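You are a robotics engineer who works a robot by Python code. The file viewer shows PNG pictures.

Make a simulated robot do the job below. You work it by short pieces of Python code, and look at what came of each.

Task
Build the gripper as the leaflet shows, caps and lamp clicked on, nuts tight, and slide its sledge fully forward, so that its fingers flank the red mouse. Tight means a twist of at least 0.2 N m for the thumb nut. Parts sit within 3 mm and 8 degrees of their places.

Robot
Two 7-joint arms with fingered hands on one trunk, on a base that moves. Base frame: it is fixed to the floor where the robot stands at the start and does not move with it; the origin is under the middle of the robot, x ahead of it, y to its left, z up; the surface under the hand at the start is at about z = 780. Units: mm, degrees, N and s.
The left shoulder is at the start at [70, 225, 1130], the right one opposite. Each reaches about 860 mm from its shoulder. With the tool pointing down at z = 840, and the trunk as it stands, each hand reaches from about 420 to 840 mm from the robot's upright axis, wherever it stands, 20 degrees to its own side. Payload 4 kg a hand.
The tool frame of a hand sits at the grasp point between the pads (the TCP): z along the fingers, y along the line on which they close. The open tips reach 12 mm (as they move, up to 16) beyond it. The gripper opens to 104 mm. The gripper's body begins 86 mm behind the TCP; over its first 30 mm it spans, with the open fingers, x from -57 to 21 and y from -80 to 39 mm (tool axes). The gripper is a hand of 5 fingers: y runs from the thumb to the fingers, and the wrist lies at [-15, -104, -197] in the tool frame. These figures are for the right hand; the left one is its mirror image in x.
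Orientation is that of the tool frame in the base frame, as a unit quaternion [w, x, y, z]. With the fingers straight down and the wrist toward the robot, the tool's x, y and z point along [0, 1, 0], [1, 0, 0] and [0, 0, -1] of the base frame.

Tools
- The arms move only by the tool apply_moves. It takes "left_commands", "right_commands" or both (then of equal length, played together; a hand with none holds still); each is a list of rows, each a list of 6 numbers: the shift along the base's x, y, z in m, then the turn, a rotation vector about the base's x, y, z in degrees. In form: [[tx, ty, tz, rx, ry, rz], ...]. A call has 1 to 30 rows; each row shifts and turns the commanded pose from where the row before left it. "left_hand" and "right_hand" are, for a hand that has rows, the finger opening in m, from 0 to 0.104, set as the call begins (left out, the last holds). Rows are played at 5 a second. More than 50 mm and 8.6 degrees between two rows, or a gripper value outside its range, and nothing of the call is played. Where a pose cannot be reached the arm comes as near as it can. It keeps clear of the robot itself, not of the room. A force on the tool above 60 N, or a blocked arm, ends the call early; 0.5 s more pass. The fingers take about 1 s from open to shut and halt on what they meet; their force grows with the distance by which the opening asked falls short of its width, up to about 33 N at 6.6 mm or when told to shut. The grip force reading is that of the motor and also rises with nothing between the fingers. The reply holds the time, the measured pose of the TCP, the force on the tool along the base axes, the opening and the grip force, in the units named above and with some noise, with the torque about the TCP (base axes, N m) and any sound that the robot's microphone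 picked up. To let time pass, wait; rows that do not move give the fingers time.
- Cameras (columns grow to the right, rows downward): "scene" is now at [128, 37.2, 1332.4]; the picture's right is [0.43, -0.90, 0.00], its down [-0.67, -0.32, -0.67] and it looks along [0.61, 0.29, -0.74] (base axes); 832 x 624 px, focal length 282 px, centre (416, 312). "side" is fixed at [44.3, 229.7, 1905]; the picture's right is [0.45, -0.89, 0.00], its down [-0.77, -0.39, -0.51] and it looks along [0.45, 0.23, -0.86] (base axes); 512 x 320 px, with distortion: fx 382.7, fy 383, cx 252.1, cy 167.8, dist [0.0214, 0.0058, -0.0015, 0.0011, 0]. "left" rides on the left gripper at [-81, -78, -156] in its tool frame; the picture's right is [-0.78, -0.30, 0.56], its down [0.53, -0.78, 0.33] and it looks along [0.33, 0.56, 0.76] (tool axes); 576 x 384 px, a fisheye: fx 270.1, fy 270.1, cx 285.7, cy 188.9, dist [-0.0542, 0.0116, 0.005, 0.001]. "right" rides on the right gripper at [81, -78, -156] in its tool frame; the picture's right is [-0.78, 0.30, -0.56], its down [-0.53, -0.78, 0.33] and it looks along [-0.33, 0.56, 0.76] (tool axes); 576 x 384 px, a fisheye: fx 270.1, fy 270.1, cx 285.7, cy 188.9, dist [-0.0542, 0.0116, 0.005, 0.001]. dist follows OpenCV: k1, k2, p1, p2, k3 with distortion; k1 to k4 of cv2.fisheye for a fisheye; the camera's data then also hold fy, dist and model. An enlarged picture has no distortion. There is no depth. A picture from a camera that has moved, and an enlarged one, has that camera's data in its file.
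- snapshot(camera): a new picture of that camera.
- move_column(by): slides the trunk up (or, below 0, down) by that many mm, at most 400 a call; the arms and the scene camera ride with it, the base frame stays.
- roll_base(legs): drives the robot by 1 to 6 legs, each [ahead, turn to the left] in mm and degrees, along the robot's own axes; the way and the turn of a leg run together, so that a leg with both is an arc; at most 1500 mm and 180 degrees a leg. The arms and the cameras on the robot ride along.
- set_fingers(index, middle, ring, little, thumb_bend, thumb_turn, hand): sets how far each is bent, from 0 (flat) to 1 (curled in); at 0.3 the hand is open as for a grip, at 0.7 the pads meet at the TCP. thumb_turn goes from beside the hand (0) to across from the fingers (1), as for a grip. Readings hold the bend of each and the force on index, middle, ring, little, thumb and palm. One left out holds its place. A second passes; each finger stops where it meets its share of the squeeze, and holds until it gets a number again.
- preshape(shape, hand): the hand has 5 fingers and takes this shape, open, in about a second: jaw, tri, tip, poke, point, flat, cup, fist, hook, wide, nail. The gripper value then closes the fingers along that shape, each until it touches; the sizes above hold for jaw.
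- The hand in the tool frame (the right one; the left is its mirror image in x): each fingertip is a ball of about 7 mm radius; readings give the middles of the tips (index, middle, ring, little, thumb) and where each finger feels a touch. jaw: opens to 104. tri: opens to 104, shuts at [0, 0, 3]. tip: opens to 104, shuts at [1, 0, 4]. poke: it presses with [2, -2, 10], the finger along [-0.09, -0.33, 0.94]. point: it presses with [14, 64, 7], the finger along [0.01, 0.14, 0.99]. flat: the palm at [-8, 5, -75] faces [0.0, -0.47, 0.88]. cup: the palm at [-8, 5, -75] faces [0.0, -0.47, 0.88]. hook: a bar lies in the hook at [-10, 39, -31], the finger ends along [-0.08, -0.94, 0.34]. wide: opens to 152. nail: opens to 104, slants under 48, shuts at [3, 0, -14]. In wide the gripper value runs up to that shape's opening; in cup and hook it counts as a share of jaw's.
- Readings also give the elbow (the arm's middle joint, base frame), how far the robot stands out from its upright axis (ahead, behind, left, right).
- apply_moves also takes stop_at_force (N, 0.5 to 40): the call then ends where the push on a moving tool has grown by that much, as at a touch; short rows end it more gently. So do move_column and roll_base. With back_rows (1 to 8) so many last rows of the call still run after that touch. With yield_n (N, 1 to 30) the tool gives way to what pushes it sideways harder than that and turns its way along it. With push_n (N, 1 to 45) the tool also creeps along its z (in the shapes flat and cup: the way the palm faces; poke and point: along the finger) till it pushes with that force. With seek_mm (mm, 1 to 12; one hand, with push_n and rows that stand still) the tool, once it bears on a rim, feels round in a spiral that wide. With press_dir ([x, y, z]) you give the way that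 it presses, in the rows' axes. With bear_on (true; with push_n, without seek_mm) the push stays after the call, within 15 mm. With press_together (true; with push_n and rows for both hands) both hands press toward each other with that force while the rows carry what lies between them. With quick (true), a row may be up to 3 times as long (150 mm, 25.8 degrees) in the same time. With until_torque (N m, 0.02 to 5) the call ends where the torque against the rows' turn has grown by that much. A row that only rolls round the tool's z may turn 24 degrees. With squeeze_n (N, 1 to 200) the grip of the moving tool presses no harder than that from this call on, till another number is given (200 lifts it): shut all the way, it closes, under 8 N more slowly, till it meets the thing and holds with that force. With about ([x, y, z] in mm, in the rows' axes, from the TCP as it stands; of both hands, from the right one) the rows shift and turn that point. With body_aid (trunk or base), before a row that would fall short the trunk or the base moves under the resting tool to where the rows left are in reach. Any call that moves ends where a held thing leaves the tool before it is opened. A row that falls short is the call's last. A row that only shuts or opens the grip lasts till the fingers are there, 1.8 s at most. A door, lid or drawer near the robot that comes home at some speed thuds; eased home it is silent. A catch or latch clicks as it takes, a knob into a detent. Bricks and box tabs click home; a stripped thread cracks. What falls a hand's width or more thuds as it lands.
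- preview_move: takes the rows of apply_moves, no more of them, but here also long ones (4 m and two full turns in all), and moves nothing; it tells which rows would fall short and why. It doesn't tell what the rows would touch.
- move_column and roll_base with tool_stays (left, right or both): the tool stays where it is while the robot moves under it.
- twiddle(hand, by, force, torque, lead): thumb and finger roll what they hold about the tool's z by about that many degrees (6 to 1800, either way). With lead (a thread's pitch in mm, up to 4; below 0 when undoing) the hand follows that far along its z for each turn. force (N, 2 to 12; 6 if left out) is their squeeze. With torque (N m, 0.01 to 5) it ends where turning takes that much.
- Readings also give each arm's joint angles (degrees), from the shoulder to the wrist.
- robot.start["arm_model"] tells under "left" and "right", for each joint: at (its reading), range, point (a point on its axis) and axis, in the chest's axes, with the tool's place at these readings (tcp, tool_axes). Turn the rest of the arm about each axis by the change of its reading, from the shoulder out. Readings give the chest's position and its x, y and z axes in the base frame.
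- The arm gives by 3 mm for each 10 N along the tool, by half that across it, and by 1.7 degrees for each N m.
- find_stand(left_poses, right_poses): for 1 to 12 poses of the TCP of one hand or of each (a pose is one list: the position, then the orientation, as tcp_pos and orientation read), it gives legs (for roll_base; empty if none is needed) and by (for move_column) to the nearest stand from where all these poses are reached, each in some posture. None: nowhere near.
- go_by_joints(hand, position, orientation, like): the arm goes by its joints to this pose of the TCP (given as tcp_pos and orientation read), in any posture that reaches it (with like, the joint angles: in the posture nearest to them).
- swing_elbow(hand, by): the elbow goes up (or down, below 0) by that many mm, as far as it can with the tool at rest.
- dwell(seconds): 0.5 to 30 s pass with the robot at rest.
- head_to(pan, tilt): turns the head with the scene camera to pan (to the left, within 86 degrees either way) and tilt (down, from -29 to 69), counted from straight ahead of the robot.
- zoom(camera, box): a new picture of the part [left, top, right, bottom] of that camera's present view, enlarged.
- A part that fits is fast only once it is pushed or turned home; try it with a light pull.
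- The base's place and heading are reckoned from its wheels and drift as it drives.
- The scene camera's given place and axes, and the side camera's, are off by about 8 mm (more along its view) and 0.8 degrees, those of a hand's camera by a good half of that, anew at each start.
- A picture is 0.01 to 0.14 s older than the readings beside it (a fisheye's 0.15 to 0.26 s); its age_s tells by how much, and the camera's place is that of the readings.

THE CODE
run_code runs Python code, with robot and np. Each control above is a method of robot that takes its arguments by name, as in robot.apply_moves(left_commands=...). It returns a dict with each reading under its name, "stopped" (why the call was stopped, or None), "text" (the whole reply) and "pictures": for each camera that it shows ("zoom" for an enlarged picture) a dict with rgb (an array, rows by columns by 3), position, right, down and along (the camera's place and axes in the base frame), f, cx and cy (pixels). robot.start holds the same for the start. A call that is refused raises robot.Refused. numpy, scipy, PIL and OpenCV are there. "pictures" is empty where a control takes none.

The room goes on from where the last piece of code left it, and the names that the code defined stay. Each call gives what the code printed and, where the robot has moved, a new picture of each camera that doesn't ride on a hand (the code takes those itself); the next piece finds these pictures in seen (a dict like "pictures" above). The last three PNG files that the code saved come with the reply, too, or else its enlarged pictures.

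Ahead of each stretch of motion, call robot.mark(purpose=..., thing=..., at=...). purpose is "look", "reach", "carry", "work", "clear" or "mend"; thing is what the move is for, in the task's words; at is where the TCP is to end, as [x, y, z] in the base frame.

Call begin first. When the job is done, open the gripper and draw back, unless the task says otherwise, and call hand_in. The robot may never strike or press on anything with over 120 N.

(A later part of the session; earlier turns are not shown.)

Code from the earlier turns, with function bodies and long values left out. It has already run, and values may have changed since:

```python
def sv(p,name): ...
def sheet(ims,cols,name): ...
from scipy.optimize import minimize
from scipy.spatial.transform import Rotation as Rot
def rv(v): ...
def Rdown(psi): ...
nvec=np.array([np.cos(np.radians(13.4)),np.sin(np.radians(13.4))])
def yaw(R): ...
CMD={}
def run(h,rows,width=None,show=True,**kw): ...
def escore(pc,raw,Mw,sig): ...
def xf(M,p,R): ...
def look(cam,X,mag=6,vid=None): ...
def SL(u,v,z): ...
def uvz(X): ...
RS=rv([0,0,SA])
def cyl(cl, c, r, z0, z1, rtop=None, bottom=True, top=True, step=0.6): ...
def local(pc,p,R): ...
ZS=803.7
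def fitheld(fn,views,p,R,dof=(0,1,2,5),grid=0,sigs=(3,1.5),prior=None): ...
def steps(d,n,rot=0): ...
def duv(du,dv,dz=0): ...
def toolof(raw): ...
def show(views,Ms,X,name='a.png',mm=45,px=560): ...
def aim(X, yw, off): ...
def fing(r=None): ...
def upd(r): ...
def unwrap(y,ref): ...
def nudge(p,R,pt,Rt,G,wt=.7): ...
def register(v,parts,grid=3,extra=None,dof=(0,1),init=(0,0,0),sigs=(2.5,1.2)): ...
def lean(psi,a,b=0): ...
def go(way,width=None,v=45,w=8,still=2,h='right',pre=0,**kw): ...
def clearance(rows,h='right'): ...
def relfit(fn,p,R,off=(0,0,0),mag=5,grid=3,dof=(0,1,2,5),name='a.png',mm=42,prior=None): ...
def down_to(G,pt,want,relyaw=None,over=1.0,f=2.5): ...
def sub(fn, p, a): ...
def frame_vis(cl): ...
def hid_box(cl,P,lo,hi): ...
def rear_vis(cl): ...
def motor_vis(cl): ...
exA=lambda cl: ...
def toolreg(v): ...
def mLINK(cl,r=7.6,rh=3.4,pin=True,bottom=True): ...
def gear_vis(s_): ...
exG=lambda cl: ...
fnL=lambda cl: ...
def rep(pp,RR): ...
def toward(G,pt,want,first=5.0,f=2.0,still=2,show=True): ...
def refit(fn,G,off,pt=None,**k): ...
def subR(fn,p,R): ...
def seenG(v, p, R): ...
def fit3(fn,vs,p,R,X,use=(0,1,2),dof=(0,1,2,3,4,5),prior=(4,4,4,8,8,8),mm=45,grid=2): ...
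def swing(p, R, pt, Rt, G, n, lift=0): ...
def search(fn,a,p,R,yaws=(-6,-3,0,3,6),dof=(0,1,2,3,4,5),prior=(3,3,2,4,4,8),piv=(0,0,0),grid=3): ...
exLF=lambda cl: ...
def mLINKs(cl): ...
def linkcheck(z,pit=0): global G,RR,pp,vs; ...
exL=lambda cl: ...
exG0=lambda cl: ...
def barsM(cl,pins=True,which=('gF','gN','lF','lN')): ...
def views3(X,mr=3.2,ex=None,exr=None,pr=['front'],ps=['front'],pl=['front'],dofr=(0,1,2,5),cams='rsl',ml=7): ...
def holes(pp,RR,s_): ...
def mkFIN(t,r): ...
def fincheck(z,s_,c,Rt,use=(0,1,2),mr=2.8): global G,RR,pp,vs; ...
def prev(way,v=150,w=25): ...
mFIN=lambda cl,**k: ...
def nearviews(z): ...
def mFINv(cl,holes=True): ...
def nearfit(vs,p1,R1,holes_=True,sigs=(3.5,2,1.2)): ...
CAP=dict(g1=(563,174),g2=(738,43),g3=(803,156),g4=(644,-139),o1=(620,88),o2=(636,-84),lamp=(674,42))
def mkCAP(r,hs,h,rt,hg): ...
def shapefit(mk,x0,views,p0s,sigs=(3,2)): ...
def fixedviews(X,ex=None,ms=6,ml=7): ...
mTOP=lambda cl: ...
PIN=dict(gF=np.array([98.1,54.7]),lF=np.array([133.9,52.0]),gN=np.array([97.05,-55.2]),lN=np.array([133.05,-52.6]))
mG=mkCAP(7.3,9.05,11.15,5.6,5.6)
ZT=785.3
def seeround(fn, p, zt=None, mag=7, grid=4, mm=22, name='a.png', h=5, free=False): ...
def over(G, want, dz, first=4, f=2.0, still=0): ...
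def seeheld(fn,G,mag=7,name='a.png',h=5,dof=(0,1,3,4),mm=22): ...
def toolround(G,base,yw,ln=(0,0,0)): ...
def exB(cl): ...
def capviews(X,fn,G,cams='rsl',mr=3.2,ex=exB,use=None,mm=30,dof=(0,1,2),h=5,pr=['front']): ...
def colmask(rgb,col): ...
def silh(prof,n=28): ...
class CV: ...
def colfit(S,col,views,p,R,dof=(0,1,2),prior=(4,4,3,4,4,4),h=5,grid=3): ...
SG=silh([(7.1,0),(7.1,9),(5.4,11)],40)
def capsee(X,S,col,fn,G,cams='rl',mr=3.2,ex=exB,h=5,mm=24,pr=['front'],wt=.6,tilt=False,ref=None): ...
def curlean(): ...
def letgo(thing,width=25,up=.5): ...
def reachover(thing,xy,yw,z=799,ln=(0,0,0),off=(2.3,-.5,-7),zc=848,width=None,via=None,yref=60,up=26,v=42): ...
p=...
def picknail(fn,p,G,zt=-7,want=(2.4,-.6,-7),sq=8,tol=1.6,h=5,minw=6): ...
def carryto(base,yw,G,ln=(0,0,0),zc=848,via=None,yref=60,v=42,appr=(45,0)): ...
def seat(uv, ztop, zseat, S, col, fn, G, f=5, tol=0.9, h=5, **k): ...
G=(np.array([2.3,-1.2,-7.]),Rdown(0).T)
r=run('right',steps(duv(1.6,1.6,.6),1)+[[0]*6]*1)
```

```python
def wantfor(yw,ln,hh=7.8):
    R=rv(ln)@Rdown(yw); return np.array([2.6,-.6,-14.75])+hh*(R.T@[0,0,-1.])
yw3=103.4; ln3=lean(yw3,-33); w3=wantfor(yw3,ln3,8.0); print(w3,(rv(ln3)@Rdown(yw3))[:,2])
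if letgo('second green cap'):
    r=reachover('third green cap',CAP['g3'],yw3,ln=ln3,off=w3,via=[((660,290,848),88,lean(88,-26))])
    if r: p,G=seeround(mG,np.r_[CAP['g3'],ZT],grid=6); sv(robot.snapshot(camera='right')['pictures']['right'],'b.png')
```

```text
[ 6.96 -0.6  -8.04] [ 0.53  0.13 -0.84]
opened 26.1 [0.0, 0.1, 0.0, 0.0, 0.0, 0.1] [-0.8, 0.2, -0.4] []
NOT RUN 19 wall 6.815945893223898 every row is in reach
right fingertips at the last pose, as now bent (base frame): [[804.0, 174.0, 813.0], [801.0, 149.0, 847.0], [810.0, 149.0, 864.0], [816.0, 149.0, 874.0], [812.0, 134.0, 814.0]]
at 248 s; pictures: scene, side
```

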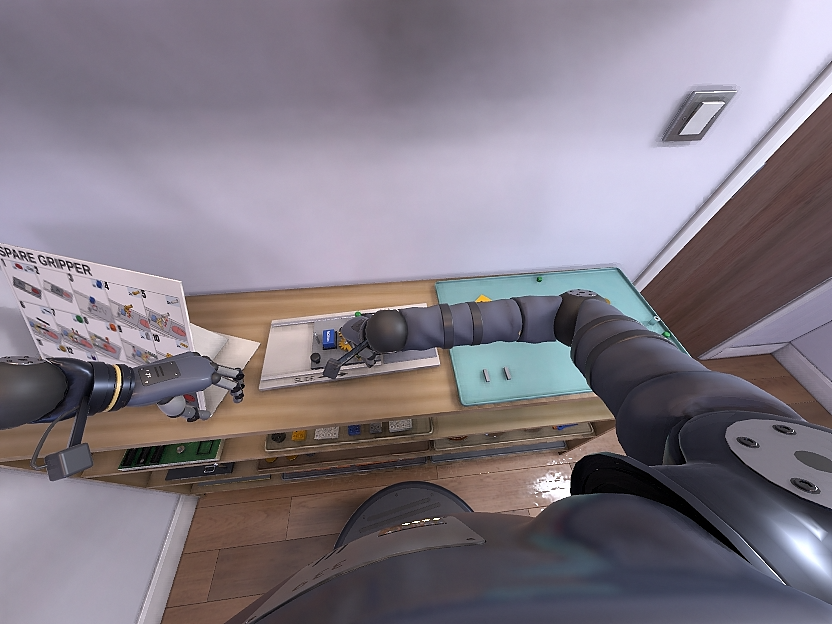

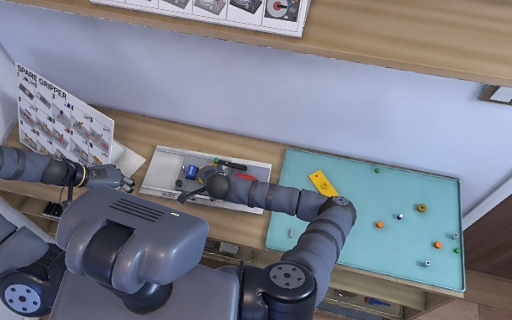

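```python
def wantfor(yw,ln,hh=5.0):
    R=rv(ln)@Rdown(yw); return np.array([2.6,-.6,-12.0])+hh*(R.T@[0,0,-1.])
ln3=lean(yw3,-38); w3=wantfor(yw3,ln3,6.0); print(w3)
r=reachover('third green cap',np.array(CAP['g3'])-2*nvec,yw3,ln=ln3,off=w3,z=800,via=[((655,290,850),90,lean(90,-29))])
if r: p,G=seeround(mG,np.r_[CAP['g3'],ZT],grid=7); sv(robot.snapshot(camera='right')['pictures']['right'],'b.png'); sv(look('scene',np.r_[770,130,820],4)[1],'c.png')
```

```text
[ 6.29 -0.6  -7.27]
rows 19 wall 16
t=252.2 stop=None p=[815.1 155.7 804.3] yaw=103.58 tilt=[  8.83 -36.66] F=[0.1, 0.0, -0.4] T=[-0.02, 0.02, 0.0] w=26.3 g=0.2 ff=[0.1, 0.0, 0.0, 0.1, 0.1, 0.1]
   q=[51.4, 56.1, -62.8, 33.6, 139.1, -60.7, -145.4] chest z=1196.9
   >> right joints allow a turn about the tool's z of: [360.0, -60.0]
   cmd-meas [-0.5   2.11  0.84]
base in tool [17.82  1.82  9.44] world [804.07 156.55 785.3 ] score 0.96
at 252 s; pictures: scene, side, a.png, b.png, c.png
```

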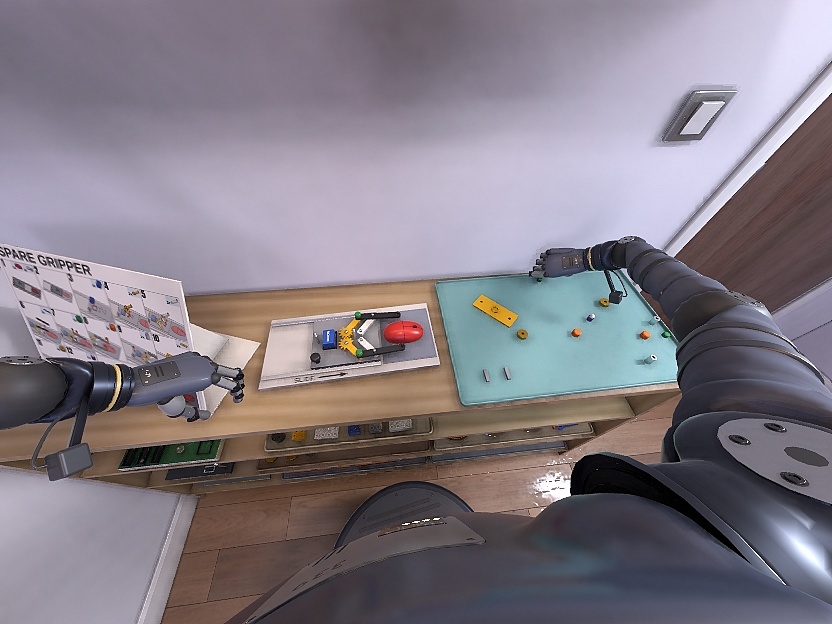

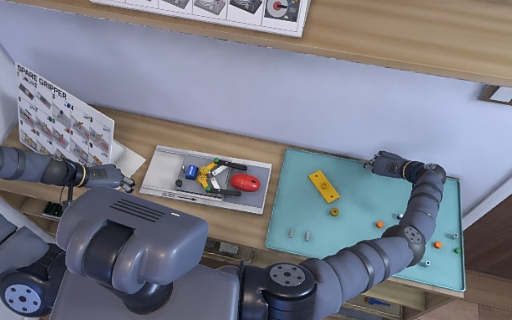

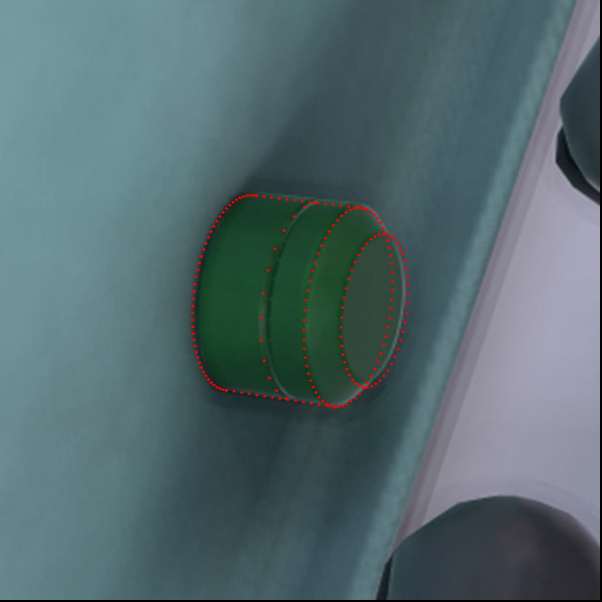

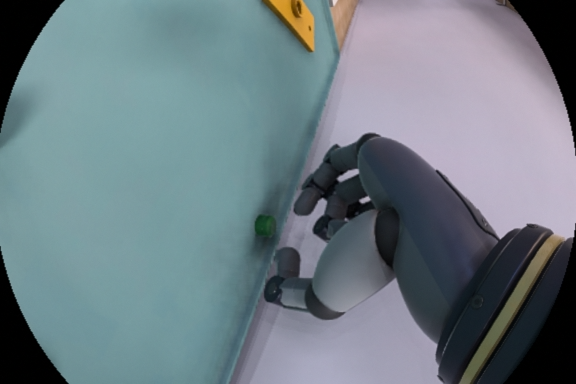

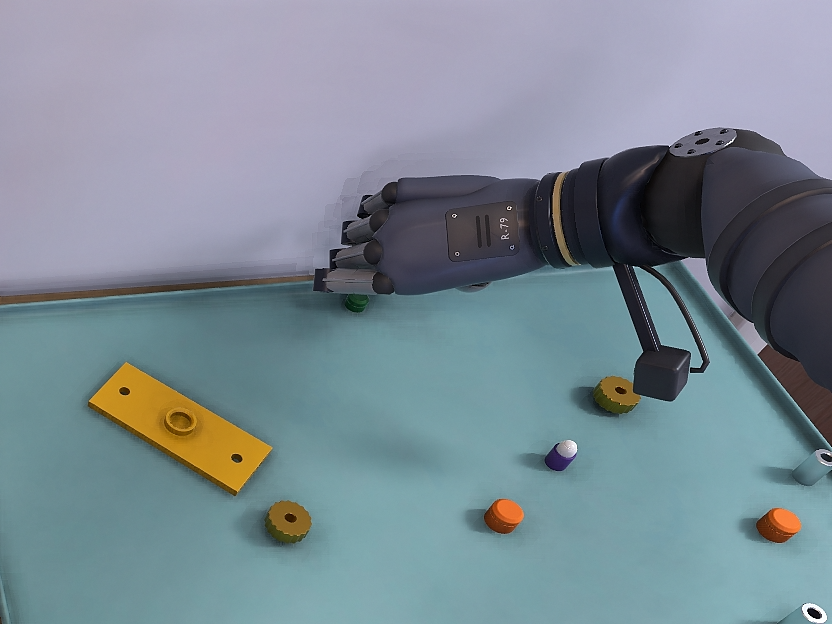

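```python
R=CMD['right'][1]; G=(G[0]+R.T@[.6,.1,0],G[1]); gap=-(R@(G[0]-w3))[2]
r=over(G,w3,gap-3.5)
r=run('right',[[0]*6]*4,push_n=2.5,press_dir=[0,0,-1]); fing()
R=CMD['right'][1]; tc=[t for t in (r.get('right_touch') or []) if t]; print([-(R@np.array(t))[2] for t in tc],-(R@w3)[2])
zt=max(-(R@np.array(t))[2] for t in tc) if tc else -(R@w3)[2]
p,G=seeround(mG,p,zt=zt,grid=5); print(R@(G[0]-w3)); sv(look('scene',np.r_[CAP['g3'],795],10)[1],'b.png')
```

```text
shift [  1.21   2.73 -20.26] 16.76338079996291
t=253.4 stop=None p=[816.1 159.5 788.1] yaw=103.59 tilt=[  8.85 -36.8 ] F=[0.0, 1.1, 0.2] T=[0.0, 0.01, 0.0] w=26.3 g=0.1 ff=[0.0, 0.1, 0.0, 0.1, 0.0, 0.0]
   q=[51.3, 52.6, -61.9, 28.0, 138.9, -61.9, -148.2] chest z=1196.9
   >> right joints allow a turn about the tool's z of: [360.0, -50.0]
   cmd-meas [-0.29  1.04  0.28]
t=254.6 stop=None p=[814.9 158.9 784. ] yaw=103.47 tilt=[  8.8  -36.67] F=[-0.5, 0.0, 0.3] T=[0.03, 0.01, 0.01] w=25.9 g=0.1 ff=[0.0, 0.0, 0.0, 0.1, 0.4, 0.1]
   q=[51.1, 51.9, -61.7, 26.7, 139.0, -62.3, -148.9] chest z=1196.9
   >> right joints allow a turn about the tool's z of: [360.0, -40.0]
   cmd-meas [ 1.18  1.23 -1.27]
   tips [[1.8, 20.4, -13.8], [-9.6, -3.8, -46.6], [-25.4, -8.3, -55.2], [-36.0, -7.9, -62.2], [2.8, -20.8, -14.9]] 
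   touch [None, None, None, None, [8.0, -15.1, -8.0]] [0.0, 0.0, 0.0, 0.1, 0.4, 0.1] [0.71, 0.93, 0.95, 0.96, 0.5, 1.0]
[np.float64(-1.41874717763681)] -1.8835518131008764
base in tool [ 8.06 -1.63 -8.05] world [805.47 155.92 784.15] score 0.93
[-1.58 -1.44 -0.46]
at 255 s; pictures: scene, side, a.png, b.png
```

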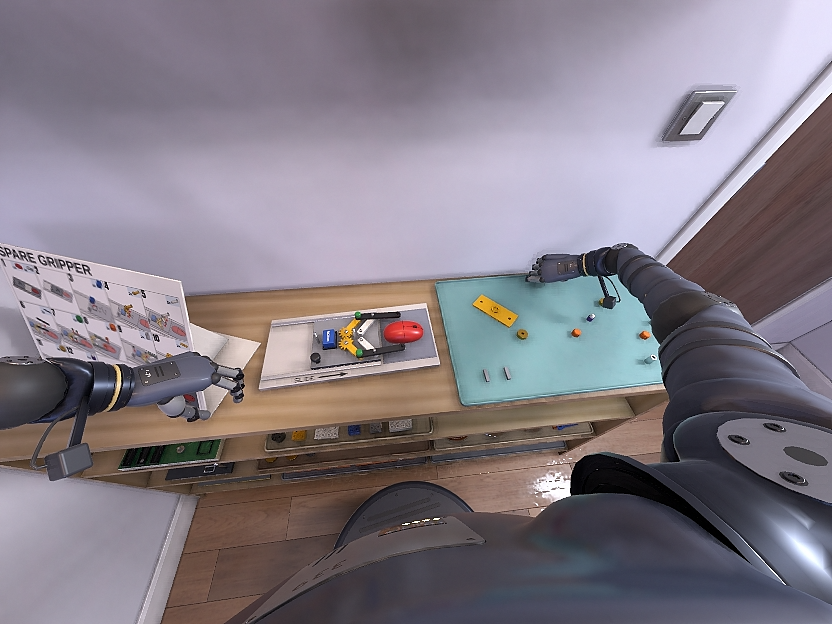

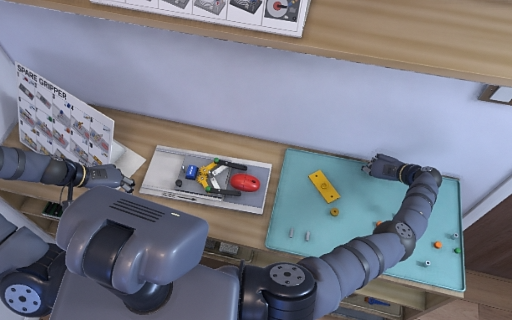

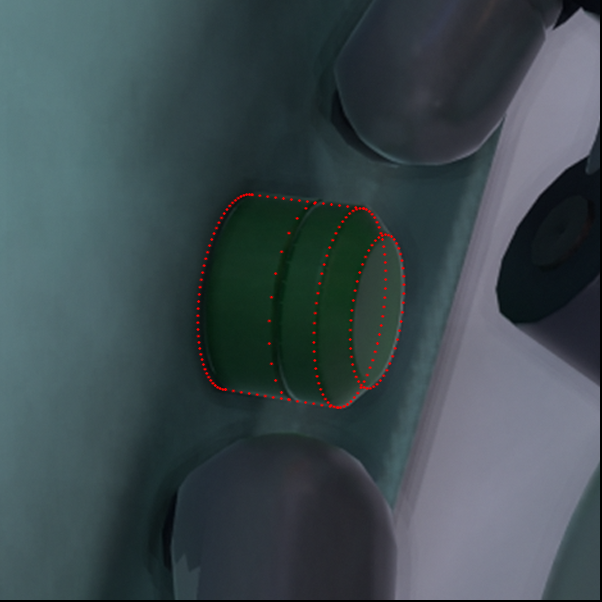

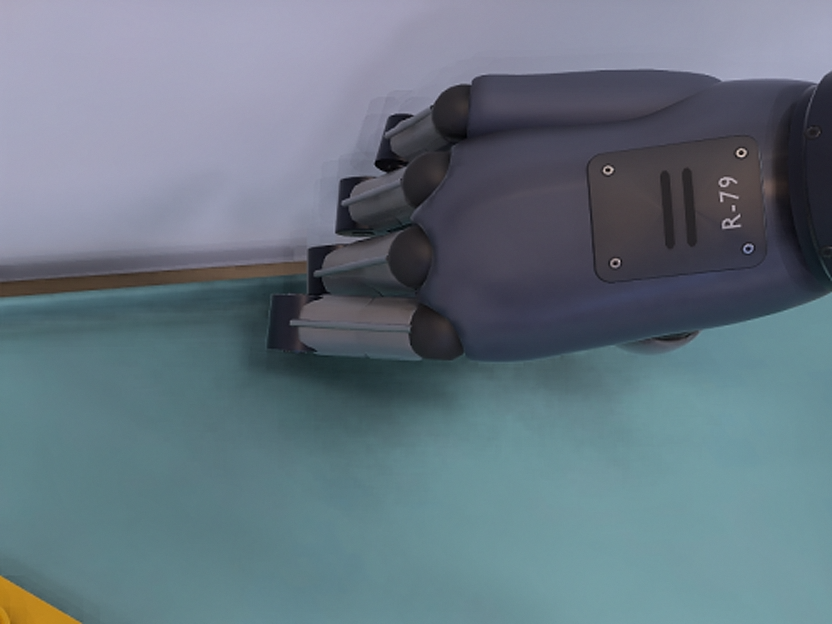

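```python
r=run('right',steps([-1.0,-.9,0],1),show=False)
r=run('right',[[0]*6]*3,width=0,squeeze_n=8,push_n=2.5,press_dir=[0,0,-1]); fing()
G=(w3+[.4,0,0],G[1])
if r['right_gripper_width']>7:
    robot.mark(purpose='carry',thing='third green cap',at=[float(x) for x in SL(*PIN['lN'],ZS+14)])
    r=run('right',steps(np.r_[-3*nvec,16],2)+[[0]*6]); fing(); G1=seeheld(mG,G)
v2=fixedviews(SL(125,0,ZS+16),ml=5.5); Ms=[[],[]]
for k in('lF','lN'):
    p_,R_,M=fitheld(mTOP,v2,SL(*PIN[k],ZS+22.4),np.eye(3),dof=(0,1),grid=2,sigs=(1.5,1.0)); print(k,PIN[k],uvz(p_)[:2]); Ms[0].append(M[0]); Ms[1].append(M[1]); PIN[k]=uvz(p_)[:2]
for k in('gF','gN'):
    q,Q,c=colfit(SG,'green',v2,SL(*PIN[k],ZS+16),np.eye(3)); print(k,uvz(q)-[0,0,ZS],c); PIN[k]=uvz(q)[:2]
    for i in(0,1): Ms[i].append(xf(mG(local(v2[i][0],q,Q)),q,Q))
show(v2,[np.vstack(m) for m in Ms],SL(116,0,ZS+20),mm=70,px=950,name='b.png')
```

```text
t=256.7 stop=None p=[814.3 159.  784.3] yaw=103.47 tilt=[  8.8  -36.67] F=[0.3, 0.7, 2.6] T=[-0.02, 0.05, 0.0] w=10.0 g=8.2 ff=[8.5, 0.0, 0.0, 0.0, 7.0, 0.0]
   q=[50.9, 52.1, -61.6, 27.2, 139.0, -62.1, -148.8] chest z=1195.6
   >> right joints allow a turn about the tool's z of: [360.0, -50.0]
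   cmd-meas [-1.24  0.52 -1.06]
   tips [[3.2, 11.5, -13.9], [-8.2, -4.0, -53.6], [-26.0, -7.2, -61.7], [-36.2, -7.5, -65.3], [2.9, -13.4, -15.5]] 
   touch [[4.1, 6.0, -10.4], None, None, None, [2.0, -8.3, -12.3]] [8.5, 0.0, 0.0, 0.0, 7.0, 0.0] [0.74, 0.97, 0.99, 1.0, 0.5, 1.0]
t=257.7 stop=None p=[811.5 156.8 798.4] yaw=103.47 tilt=[  8.8  -36.67] F=[0.3, -0.3, 0.0] T=[0.02, 0.01, -0.01] w=10.0 g=3.7 ff=[3.7, 0.0, 0.0, 0.0, 3.7, 0.0]
   q=[50.1, 56.0, -61.3, 34.2, 138.4, -60.2, -145.4] chest z=1195.7
   >> right joints allow a turn about the tool's z of: [360.0, -60.0]
   cmd-meas [-1.36  2.03  0.84]
   tips [[3.2, 11.5, -13.9], [-9.3, -2.8, -55.8], [-24.9, -6.3, -62.2], [-36.4, -6.1, -68.1], [2.9, -13.4, -15.5]] 
   touch [[1.9, 6.2, -11.6], None, None, None, [1.5, -8.0, -13.3]] [3.7, 0.0, 0.0, 0.0, 3.7, 0.0] [0.74, 0.99, 1.0, 1.0, 0.5, 1.0]
base in tool [ 5.23 -1.35 -6.14] axis [0.01 0.07 1.  ] score 0.95
[array([ 1.24, -0.24,  1.55]), array([0.06, 1.09, 3.75])]
lF [133.9  52. ] [133.67  51.78]
lN [133.05 -52.6 ] [132.98 -52.7 ]
gF [98.03 54.79 16.19] [2.04, 0.63]
gN [ 98.   -54.99  15.94] [2.05, 0.91]
at 258 s; pictures: scene, side, a.png, b.png
```

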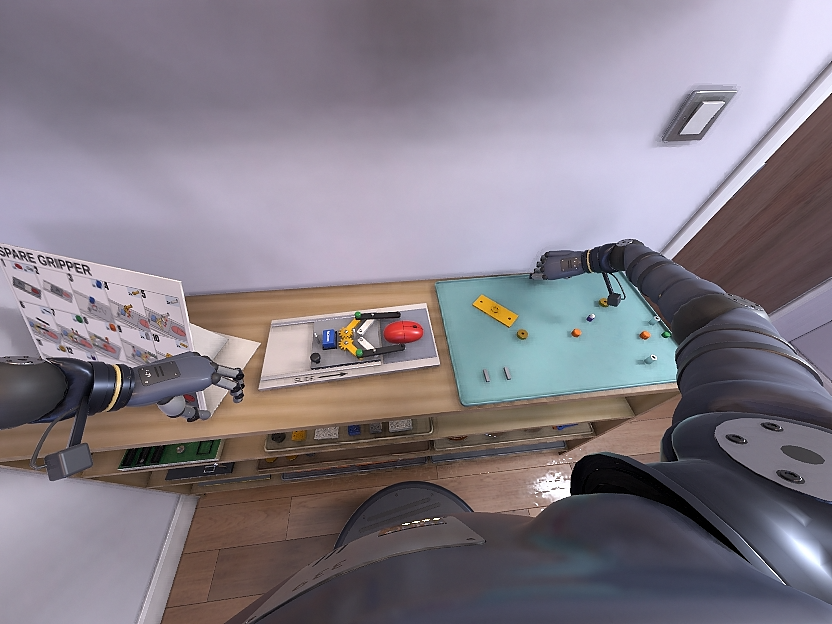

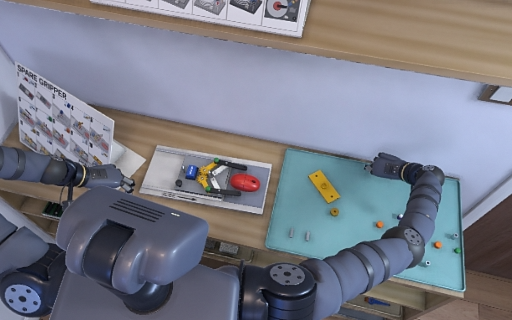

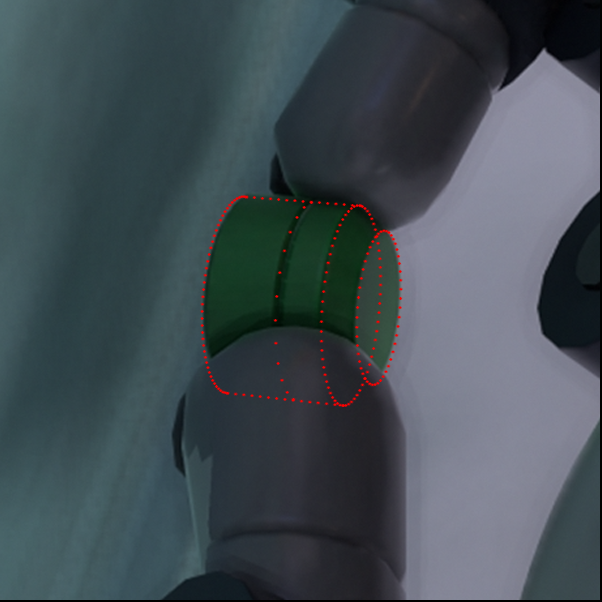

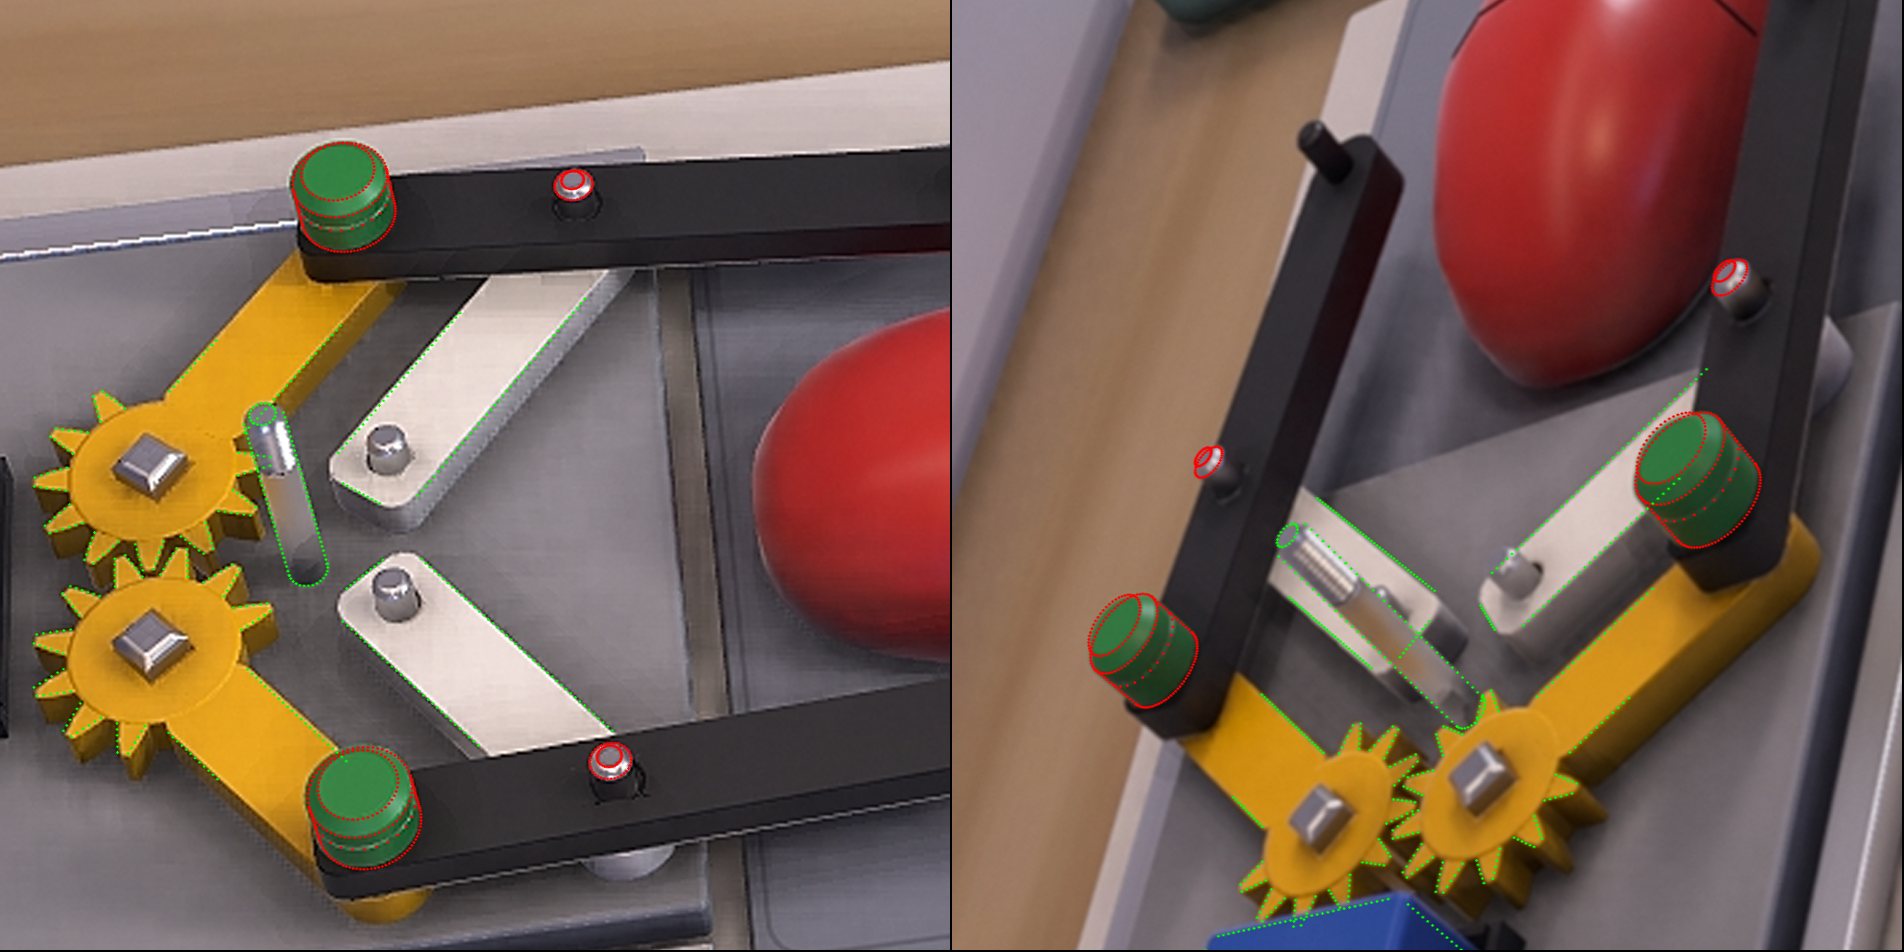

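```python
r=upd(robot.dwell(seconds=0.8)); fing(); print(r['right_grasp_force']); G2=seeheld(mG,G1)
G=(np.array([5.6,-1.2,-6.5]),(rv(ln3)@Rdown(yw3)).T)
p0=CMD['right'][0]
for k,yw in(('lN',200),('lN',180),('lF',200),('lN',50),('lF',25)):
    ln=lean(yw,-38); tp=toolround(G,SL(*PIN[k],ZS+27.5),yw,ln); print(k,yw,end=' ')
    prev([(p0+[-30,10,35],yw3,ln3),((640,380,855),(yw3+yw)/2,lean((yw3+yw)/2,-38)),(tp+duv(45,0,22),yw,ln),(tp,yw,ln),(tp-[0,0,12],yw,ln)],v=80,w=14)
```

```text
tips [[3.2, 11.5, -13.9], [-9.1, -2.4, -55.1], [-24.8, -6.4, -62.8], [-36.4, -6.1, -68.1], [2.9, -13.4, -15.5]] 
   touch [[1.7, 5.9, -12.4], None, None, None, [2.3, -8.2, -13.6]] [3.7, 0.0, 0.1, 0.0, 3.7, 0.1] [0.74, 0.98, 1.0, 1.0, 0.5, 1.0]
3.7
base in tool [ 5.08 -1.32 -6.03] axis [0.   0.06 1.  ] score 0.96
lN 200 11 wall 20 every row is in reach
right fingertips at the last pose, as now bent (base frame): [[474.0, 576.0, 826.0], [492.0, 566.0, 866.0], [492.0, 575.0, 881.0], [490.0, 580.0, 893.0], [497.0, 584.0, 827.0]]
lN 180 9 wall 20 every row is in reach
right fingertips at the last pose, as now bent (base frame): [[472.0, 580.0, 826.0], [486.0, 564.0, 866.0], [489.0, 573.0, 881.0], [489.0, 578.0, 893.0], [497.0, 580.0, 827.0]]
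lF 200 11 wall -12 right hand would fall short: row 11 (row 11: joint 7 at its end (1 is at the shoulder); short by 8.0 mm and 0.0 degrees; another posture of the arm reaches the last pose; with body_aid the robot looks for a place from which the rows are in reach)
right fingertips at the last pose, as now bent (base frame): [[574.0, 604.0, 826.0], [593.0, 594.0, 866.0], [593.0, 603.0, 881.0], [591.0, 608.0, 893.0], [598.0, 612.0, 827.0]]
lN 50 8 wall 20 every row is in reach
right fingertips at the last pose, as now bent (base frame): [[490.0, 594.0, 826.0], [469.0, 593.0, 866.0], [473.0, 586.0, 881.0], [478.0, 582.0, 893.0], [474.0, 575.0, 827.0]]
lF 25 9 wall 20 every row is in reach
right fingertips at the last pose, as now bent (base frame): [[595.0, 618.0, 826.0], [576.0, 627.0, 866.0], [576.0, 618.0, 881.0], [579.0, 613.0, 893.0], [572.0, 608.0, 827.0]]
at 259 s; pictures: scene, side, a.png
```

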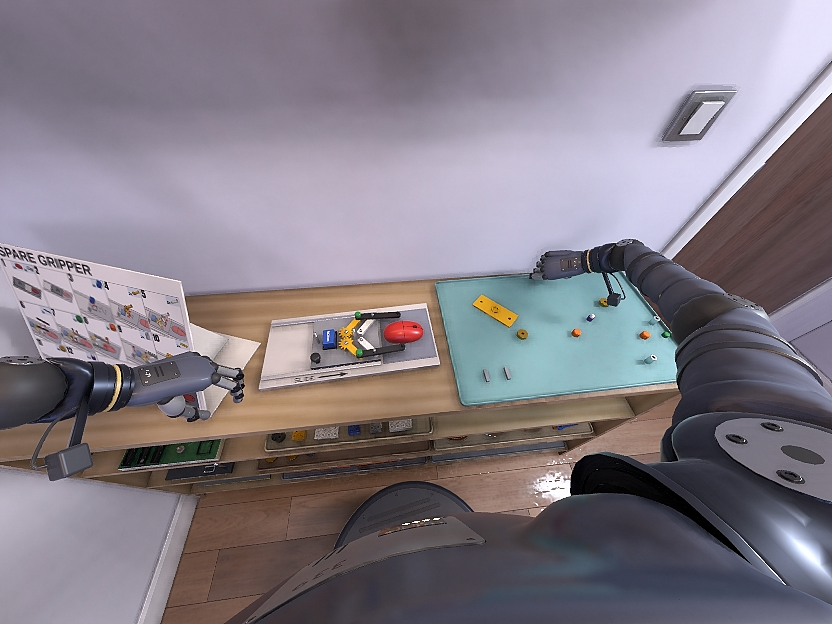

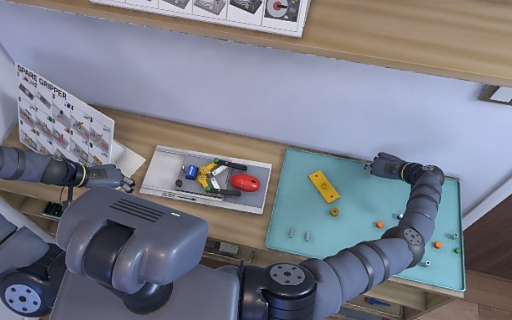

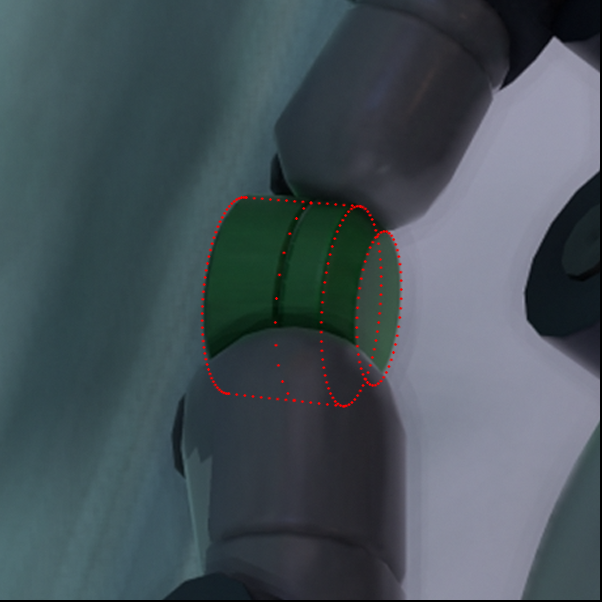

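```python
yw=180; yd=Rdown(yw)[:,1]; Rl=rv(2.8*np.cross(yd,[0,0,1.]))@rv(lean(yw,-38)); ln=np.degrees(Rot.from_matrix(Rl).as_rotvec())
G=(np.array([5.4,-1.3,-6.4]),(Rl@Rdown(yw)).T)
tp=toolround(G,SL(*PIN['lN'],ZS+28),yw,ln); p0=CMD['right'][0]
def go_R(way,**k): return go(way,**k)
# note: plan() takes yaw and lean as rv(lean)@Rdown(yaw)
y0=yw3; l0=np.degrees(Rot.from_matrix(CMD['right'][1]@Rdown(y0).T).as_rotvec())
way=[(p0+[-26,8,30],yw3+1,lean(yw3+1,-38)),((650,350,856),142,lean(142,-38)),(tp+duv(45,-4,22),yw-4,ln),(tp+duv(4,0,10),yw,ln),(tp,yw,ln)]
print(yaw(CMD['right'][1]),l0)
r=go(way,v=40,w=7,still=3); fing()
if r:
    X=SL(*PIN['lN'],ZS+28)
    ims=[look('right',X*.6+.4*SL(88,0,ZS+8),3)[1]['rgb'],look('left',X,7)[1]['rgb'],look('scene',X,6)[1]['rgb'][24:600,128:704]]; sheet(ims,3,'b.png')
```

```text
103.47838926289006 [  8.84 -36.7    0.05]
rows 19 wall 20
t=262.6 stop=None p=[483.7 590.9 827.8] yaw=-179.94 tilt=[38.22  2.58] F=[0.1, -0.6, 0.5] T=[0.01, 0.01, 0.05] w=10.4 g=3.5 ff=[3.4, 0.1, 0.0, 0.0, 3.3, 0.0]
   q=[56.8, 32.1, -76.3, 82.7, 116.7, -69.4, -135.3] chest z=1196.2
   >> right joints allow a turn about the tool's z of: [150.0, -180.0]
   cmd-meas [-2.19  0.92  2.25]
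   tips [[2.8, 12.3, -13.5], [-9.1, -2.4, -55.1], [-24.8, -6.4, -62.8], [-36.4, -6.1, -68.1], [2.9, -13.4, -15.5]] 
   touch [[1.8, 5.7, -12.2], None, None, None, [2.1, -8.2, -13.8]] [3.4, 0.1, 0.0, 0.0, 3.3, 0.0] [0.74, 0.98, 1.0, 1.0, 0.5, 1.0]
at 263 s; pictures: scene, side, b.png
```

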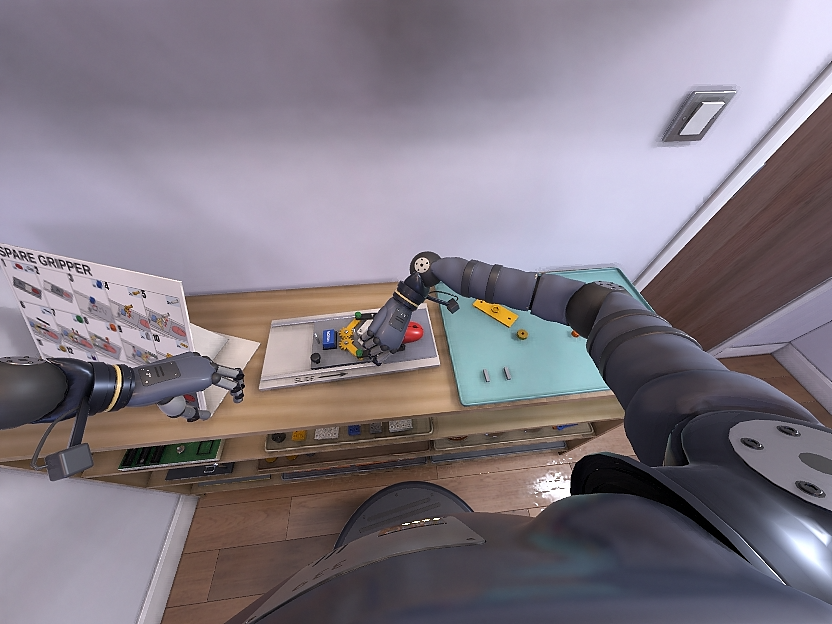

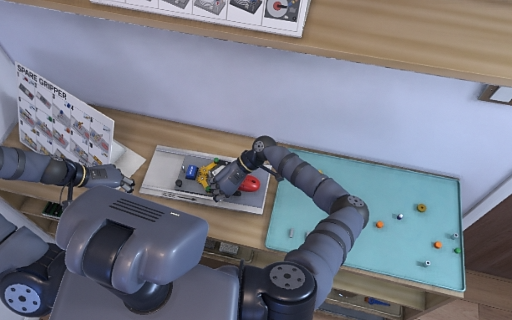

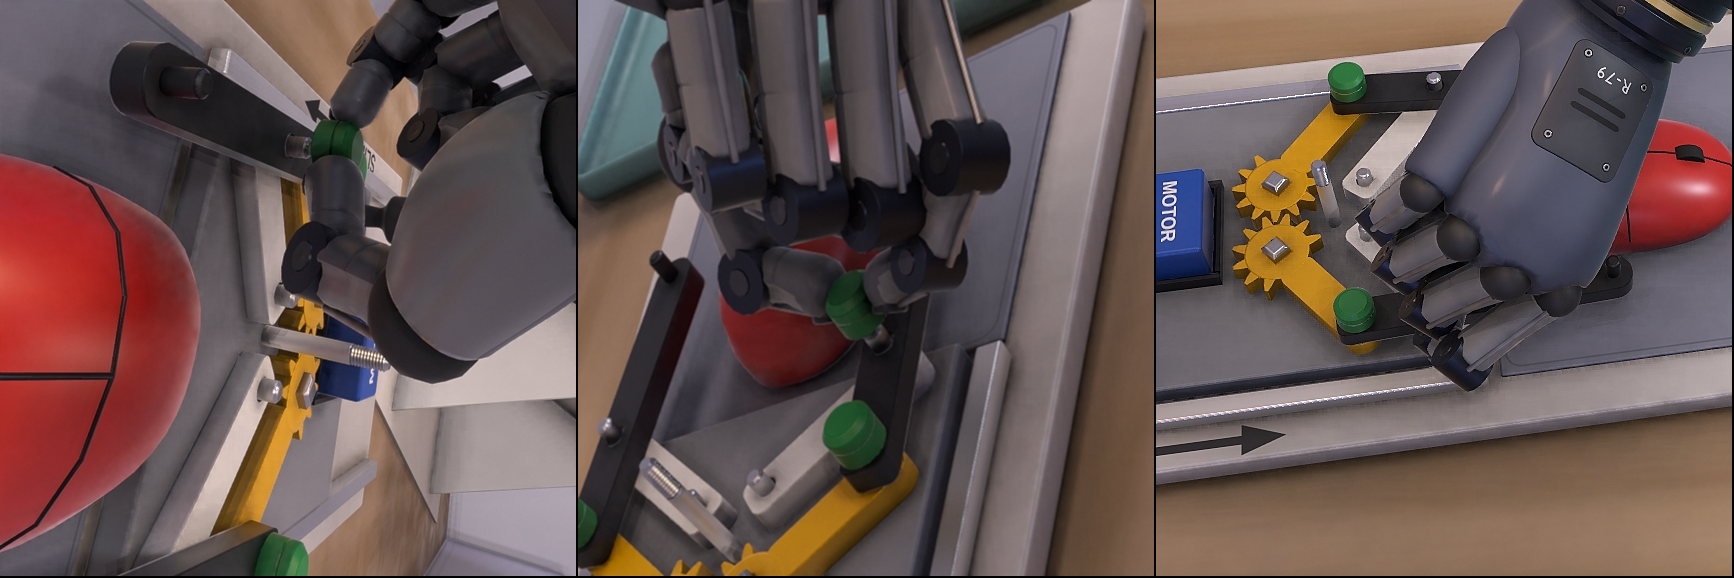

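```python
def exLean(cl):
    M=barsM(cl,False,('lF','gF')); M=M[np.abs(M[:,1])<38]
    return np.vstack([M,cyl(cl,PIN['lN'],2.95,16,22.4,1.75),cyl(cl,PIN['lN'],2.95,16,22.4,1.75),cyl(cl,(102,13),2.95,8,14.4,1.75)])
def leansee(z):
    X=SL(*PIN['lN'],ZS+z); Xm=X*.6+.4*SL(88,0,ZS+8)
    vr=register(look('right',Xm,3.2),['front'],extra=exLean,dof=(0,1,2),init=(0,1,1.5),grid=3.5)
    vl=register(look('left',X*.7+.3*SL(88,0,ZS+8),7),['front'],extra=lambda cl: np.vstack([exB(cl),mTOP(cl)+np.r_[PIN['lN'],22.4,0,0,0]]),init=(.2,1.0,3.75),grid=2); print(vr[3],vl[3])
    tq,tR=toolof(vr[1]); p=tq+tR@G[0]-vr[3]; R=np.eye(3); print('pred',uvz(p)-[0,0,ZS])
    def mGr(cl):
        M=mG(cl); d=cl[:2]/np.linalg.norm(cl[:2]); return M[(M[:,:2]@tR[:2,1]>-1.5)&((M[:,:2]@d>-1)|(M[:,2]>10))]
    p,_,_=fitheld(mGr,[vr],p,R,dof=(0,1,2),grid=1.5,sigs=(2.5,1.5,1.2),prior=(1,1,1)); print('hand view',uvz(p)-[0,0,ZS])
    cv=CV(vl,'green',p+[0,0,5],rad=10); Mr=mGr(local(vr[0],p,R))
    def f(x): q=p+x[:3]; Q=rv([x[3],x[4],0]); return cv.cost(SG@Q.T+q)-3*escore(vr[0],vr[1],xf(Mr,q,Q),1.3)+.002*(x[3]**2+x[4]**2)
    d=p-vr[0]['position']; d/=np.linalg.norm(d); x=np.r_[d*min((f(np.r_[d*t,0,0]),t) for t in np.arange(-6,6,.3))[1],0,0]
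    for st in(.5,.25): x=minimize(f,x,method='Nelder-Mead',options=dict(initial_simplex=np.vstack([x,x+st*np.diag([1,1,1,4,4])]),xatol=.01,fatol=1e-5)).x
    q=p+x[:3]; Q=rv([x[3],x[4],0]); c=uvz(q)-[0,0,ZS]; print('both',c,'axis',RS.T@Q[:,2],'error',c[:2]-PIN['lN'])
    show([vr,vl],[xf(Mr,q,Q),xf(mG(local(vl[0],q,Q)),q,Q)],q,mm=26,px=800); return c
c=leansee(28)
```

```text
[-1.59  1.75  3.5 ] [-0.12  0.96  3.75]
pred [134.2  -53.53  24.9 ]
hand view [132.48 -53.41  24.49]
both [133.45 -52.97  25.  ] axis [ 0.02 -0.03  1.  ] error [ 0.47 -0.27]
at 263 s; pictures: a.png
```

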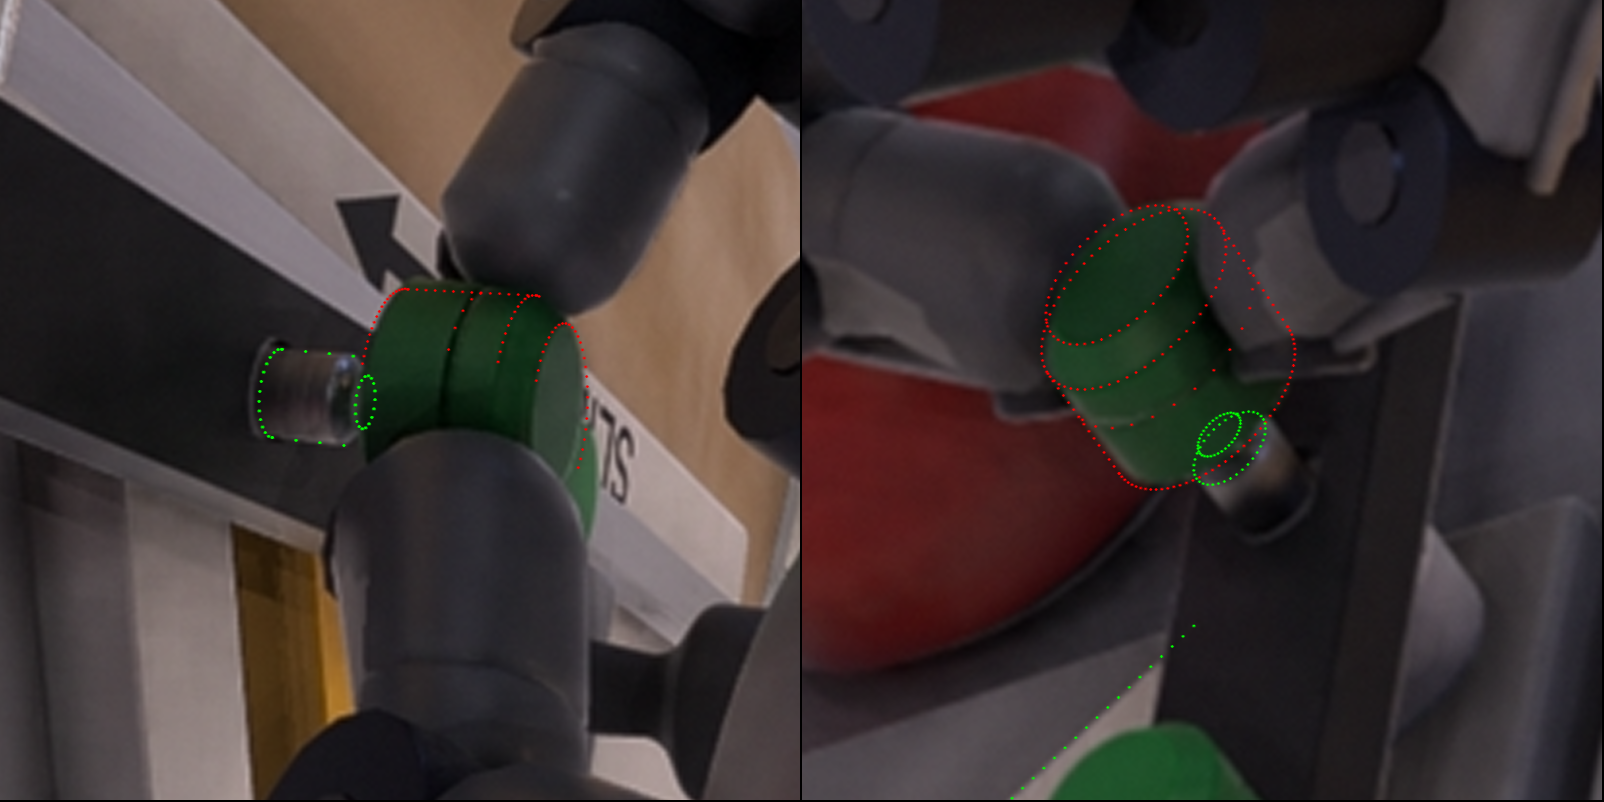

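```python
r=run('right',steps(duv(-.3,.2,-.8),1)+steps([0,0,-9.7],4),stop_at_force=5); fing()
c=leansee(21)
```

```text
t=264.0 stop=None p=[483.  593.  820.1] yaw=-179.94 tilt=[38.22  2.58] F=[-0.8, 0.4, 2.6] T=[-0.02, 0.03, 0.01] w=10.9 g=4.9 ff=[3.9, 0.0, 0.0, 0.0, 4.1, 0.0]
   q=[56.0, 31.4, -76.3, 81.1, 116.4, -69.4, -136.5] chest z=1197.0
   >> right joints allow a turn about the tool's z of: [150.0, -180.0]
   cmd-meas [-1.38 -0.83 -0.55]
   tips [[2.8, 12.3, -13.5], [-9.1, -2.4, -55.1], [-24.8, -6.4, -62.8], [-36.4, -6.1, -68.1], [1.8, -13.9, -15.0]] 
   touch [[1.7, 6.0, -11.7], None, None, None, [2.1, -7.4, -13.0]] [3.9, 0.0, 0.0, 0.0, 4.1, 0.0] [0.74, 0.98, 1.0, 1.0, 0.5, 1.0]
[-0.28 -1.13  1.5 ] [0.14 0.82 3.75]
pred [131.76 -52.07  16.31]
hand view [131.19 -52.22  16.31]
both [133.41 -51.71  17.09] axis [-0.   -0.01  1.  ] error [0.43 0.99]
at 264 s; pictures: scene, side, a.png
```

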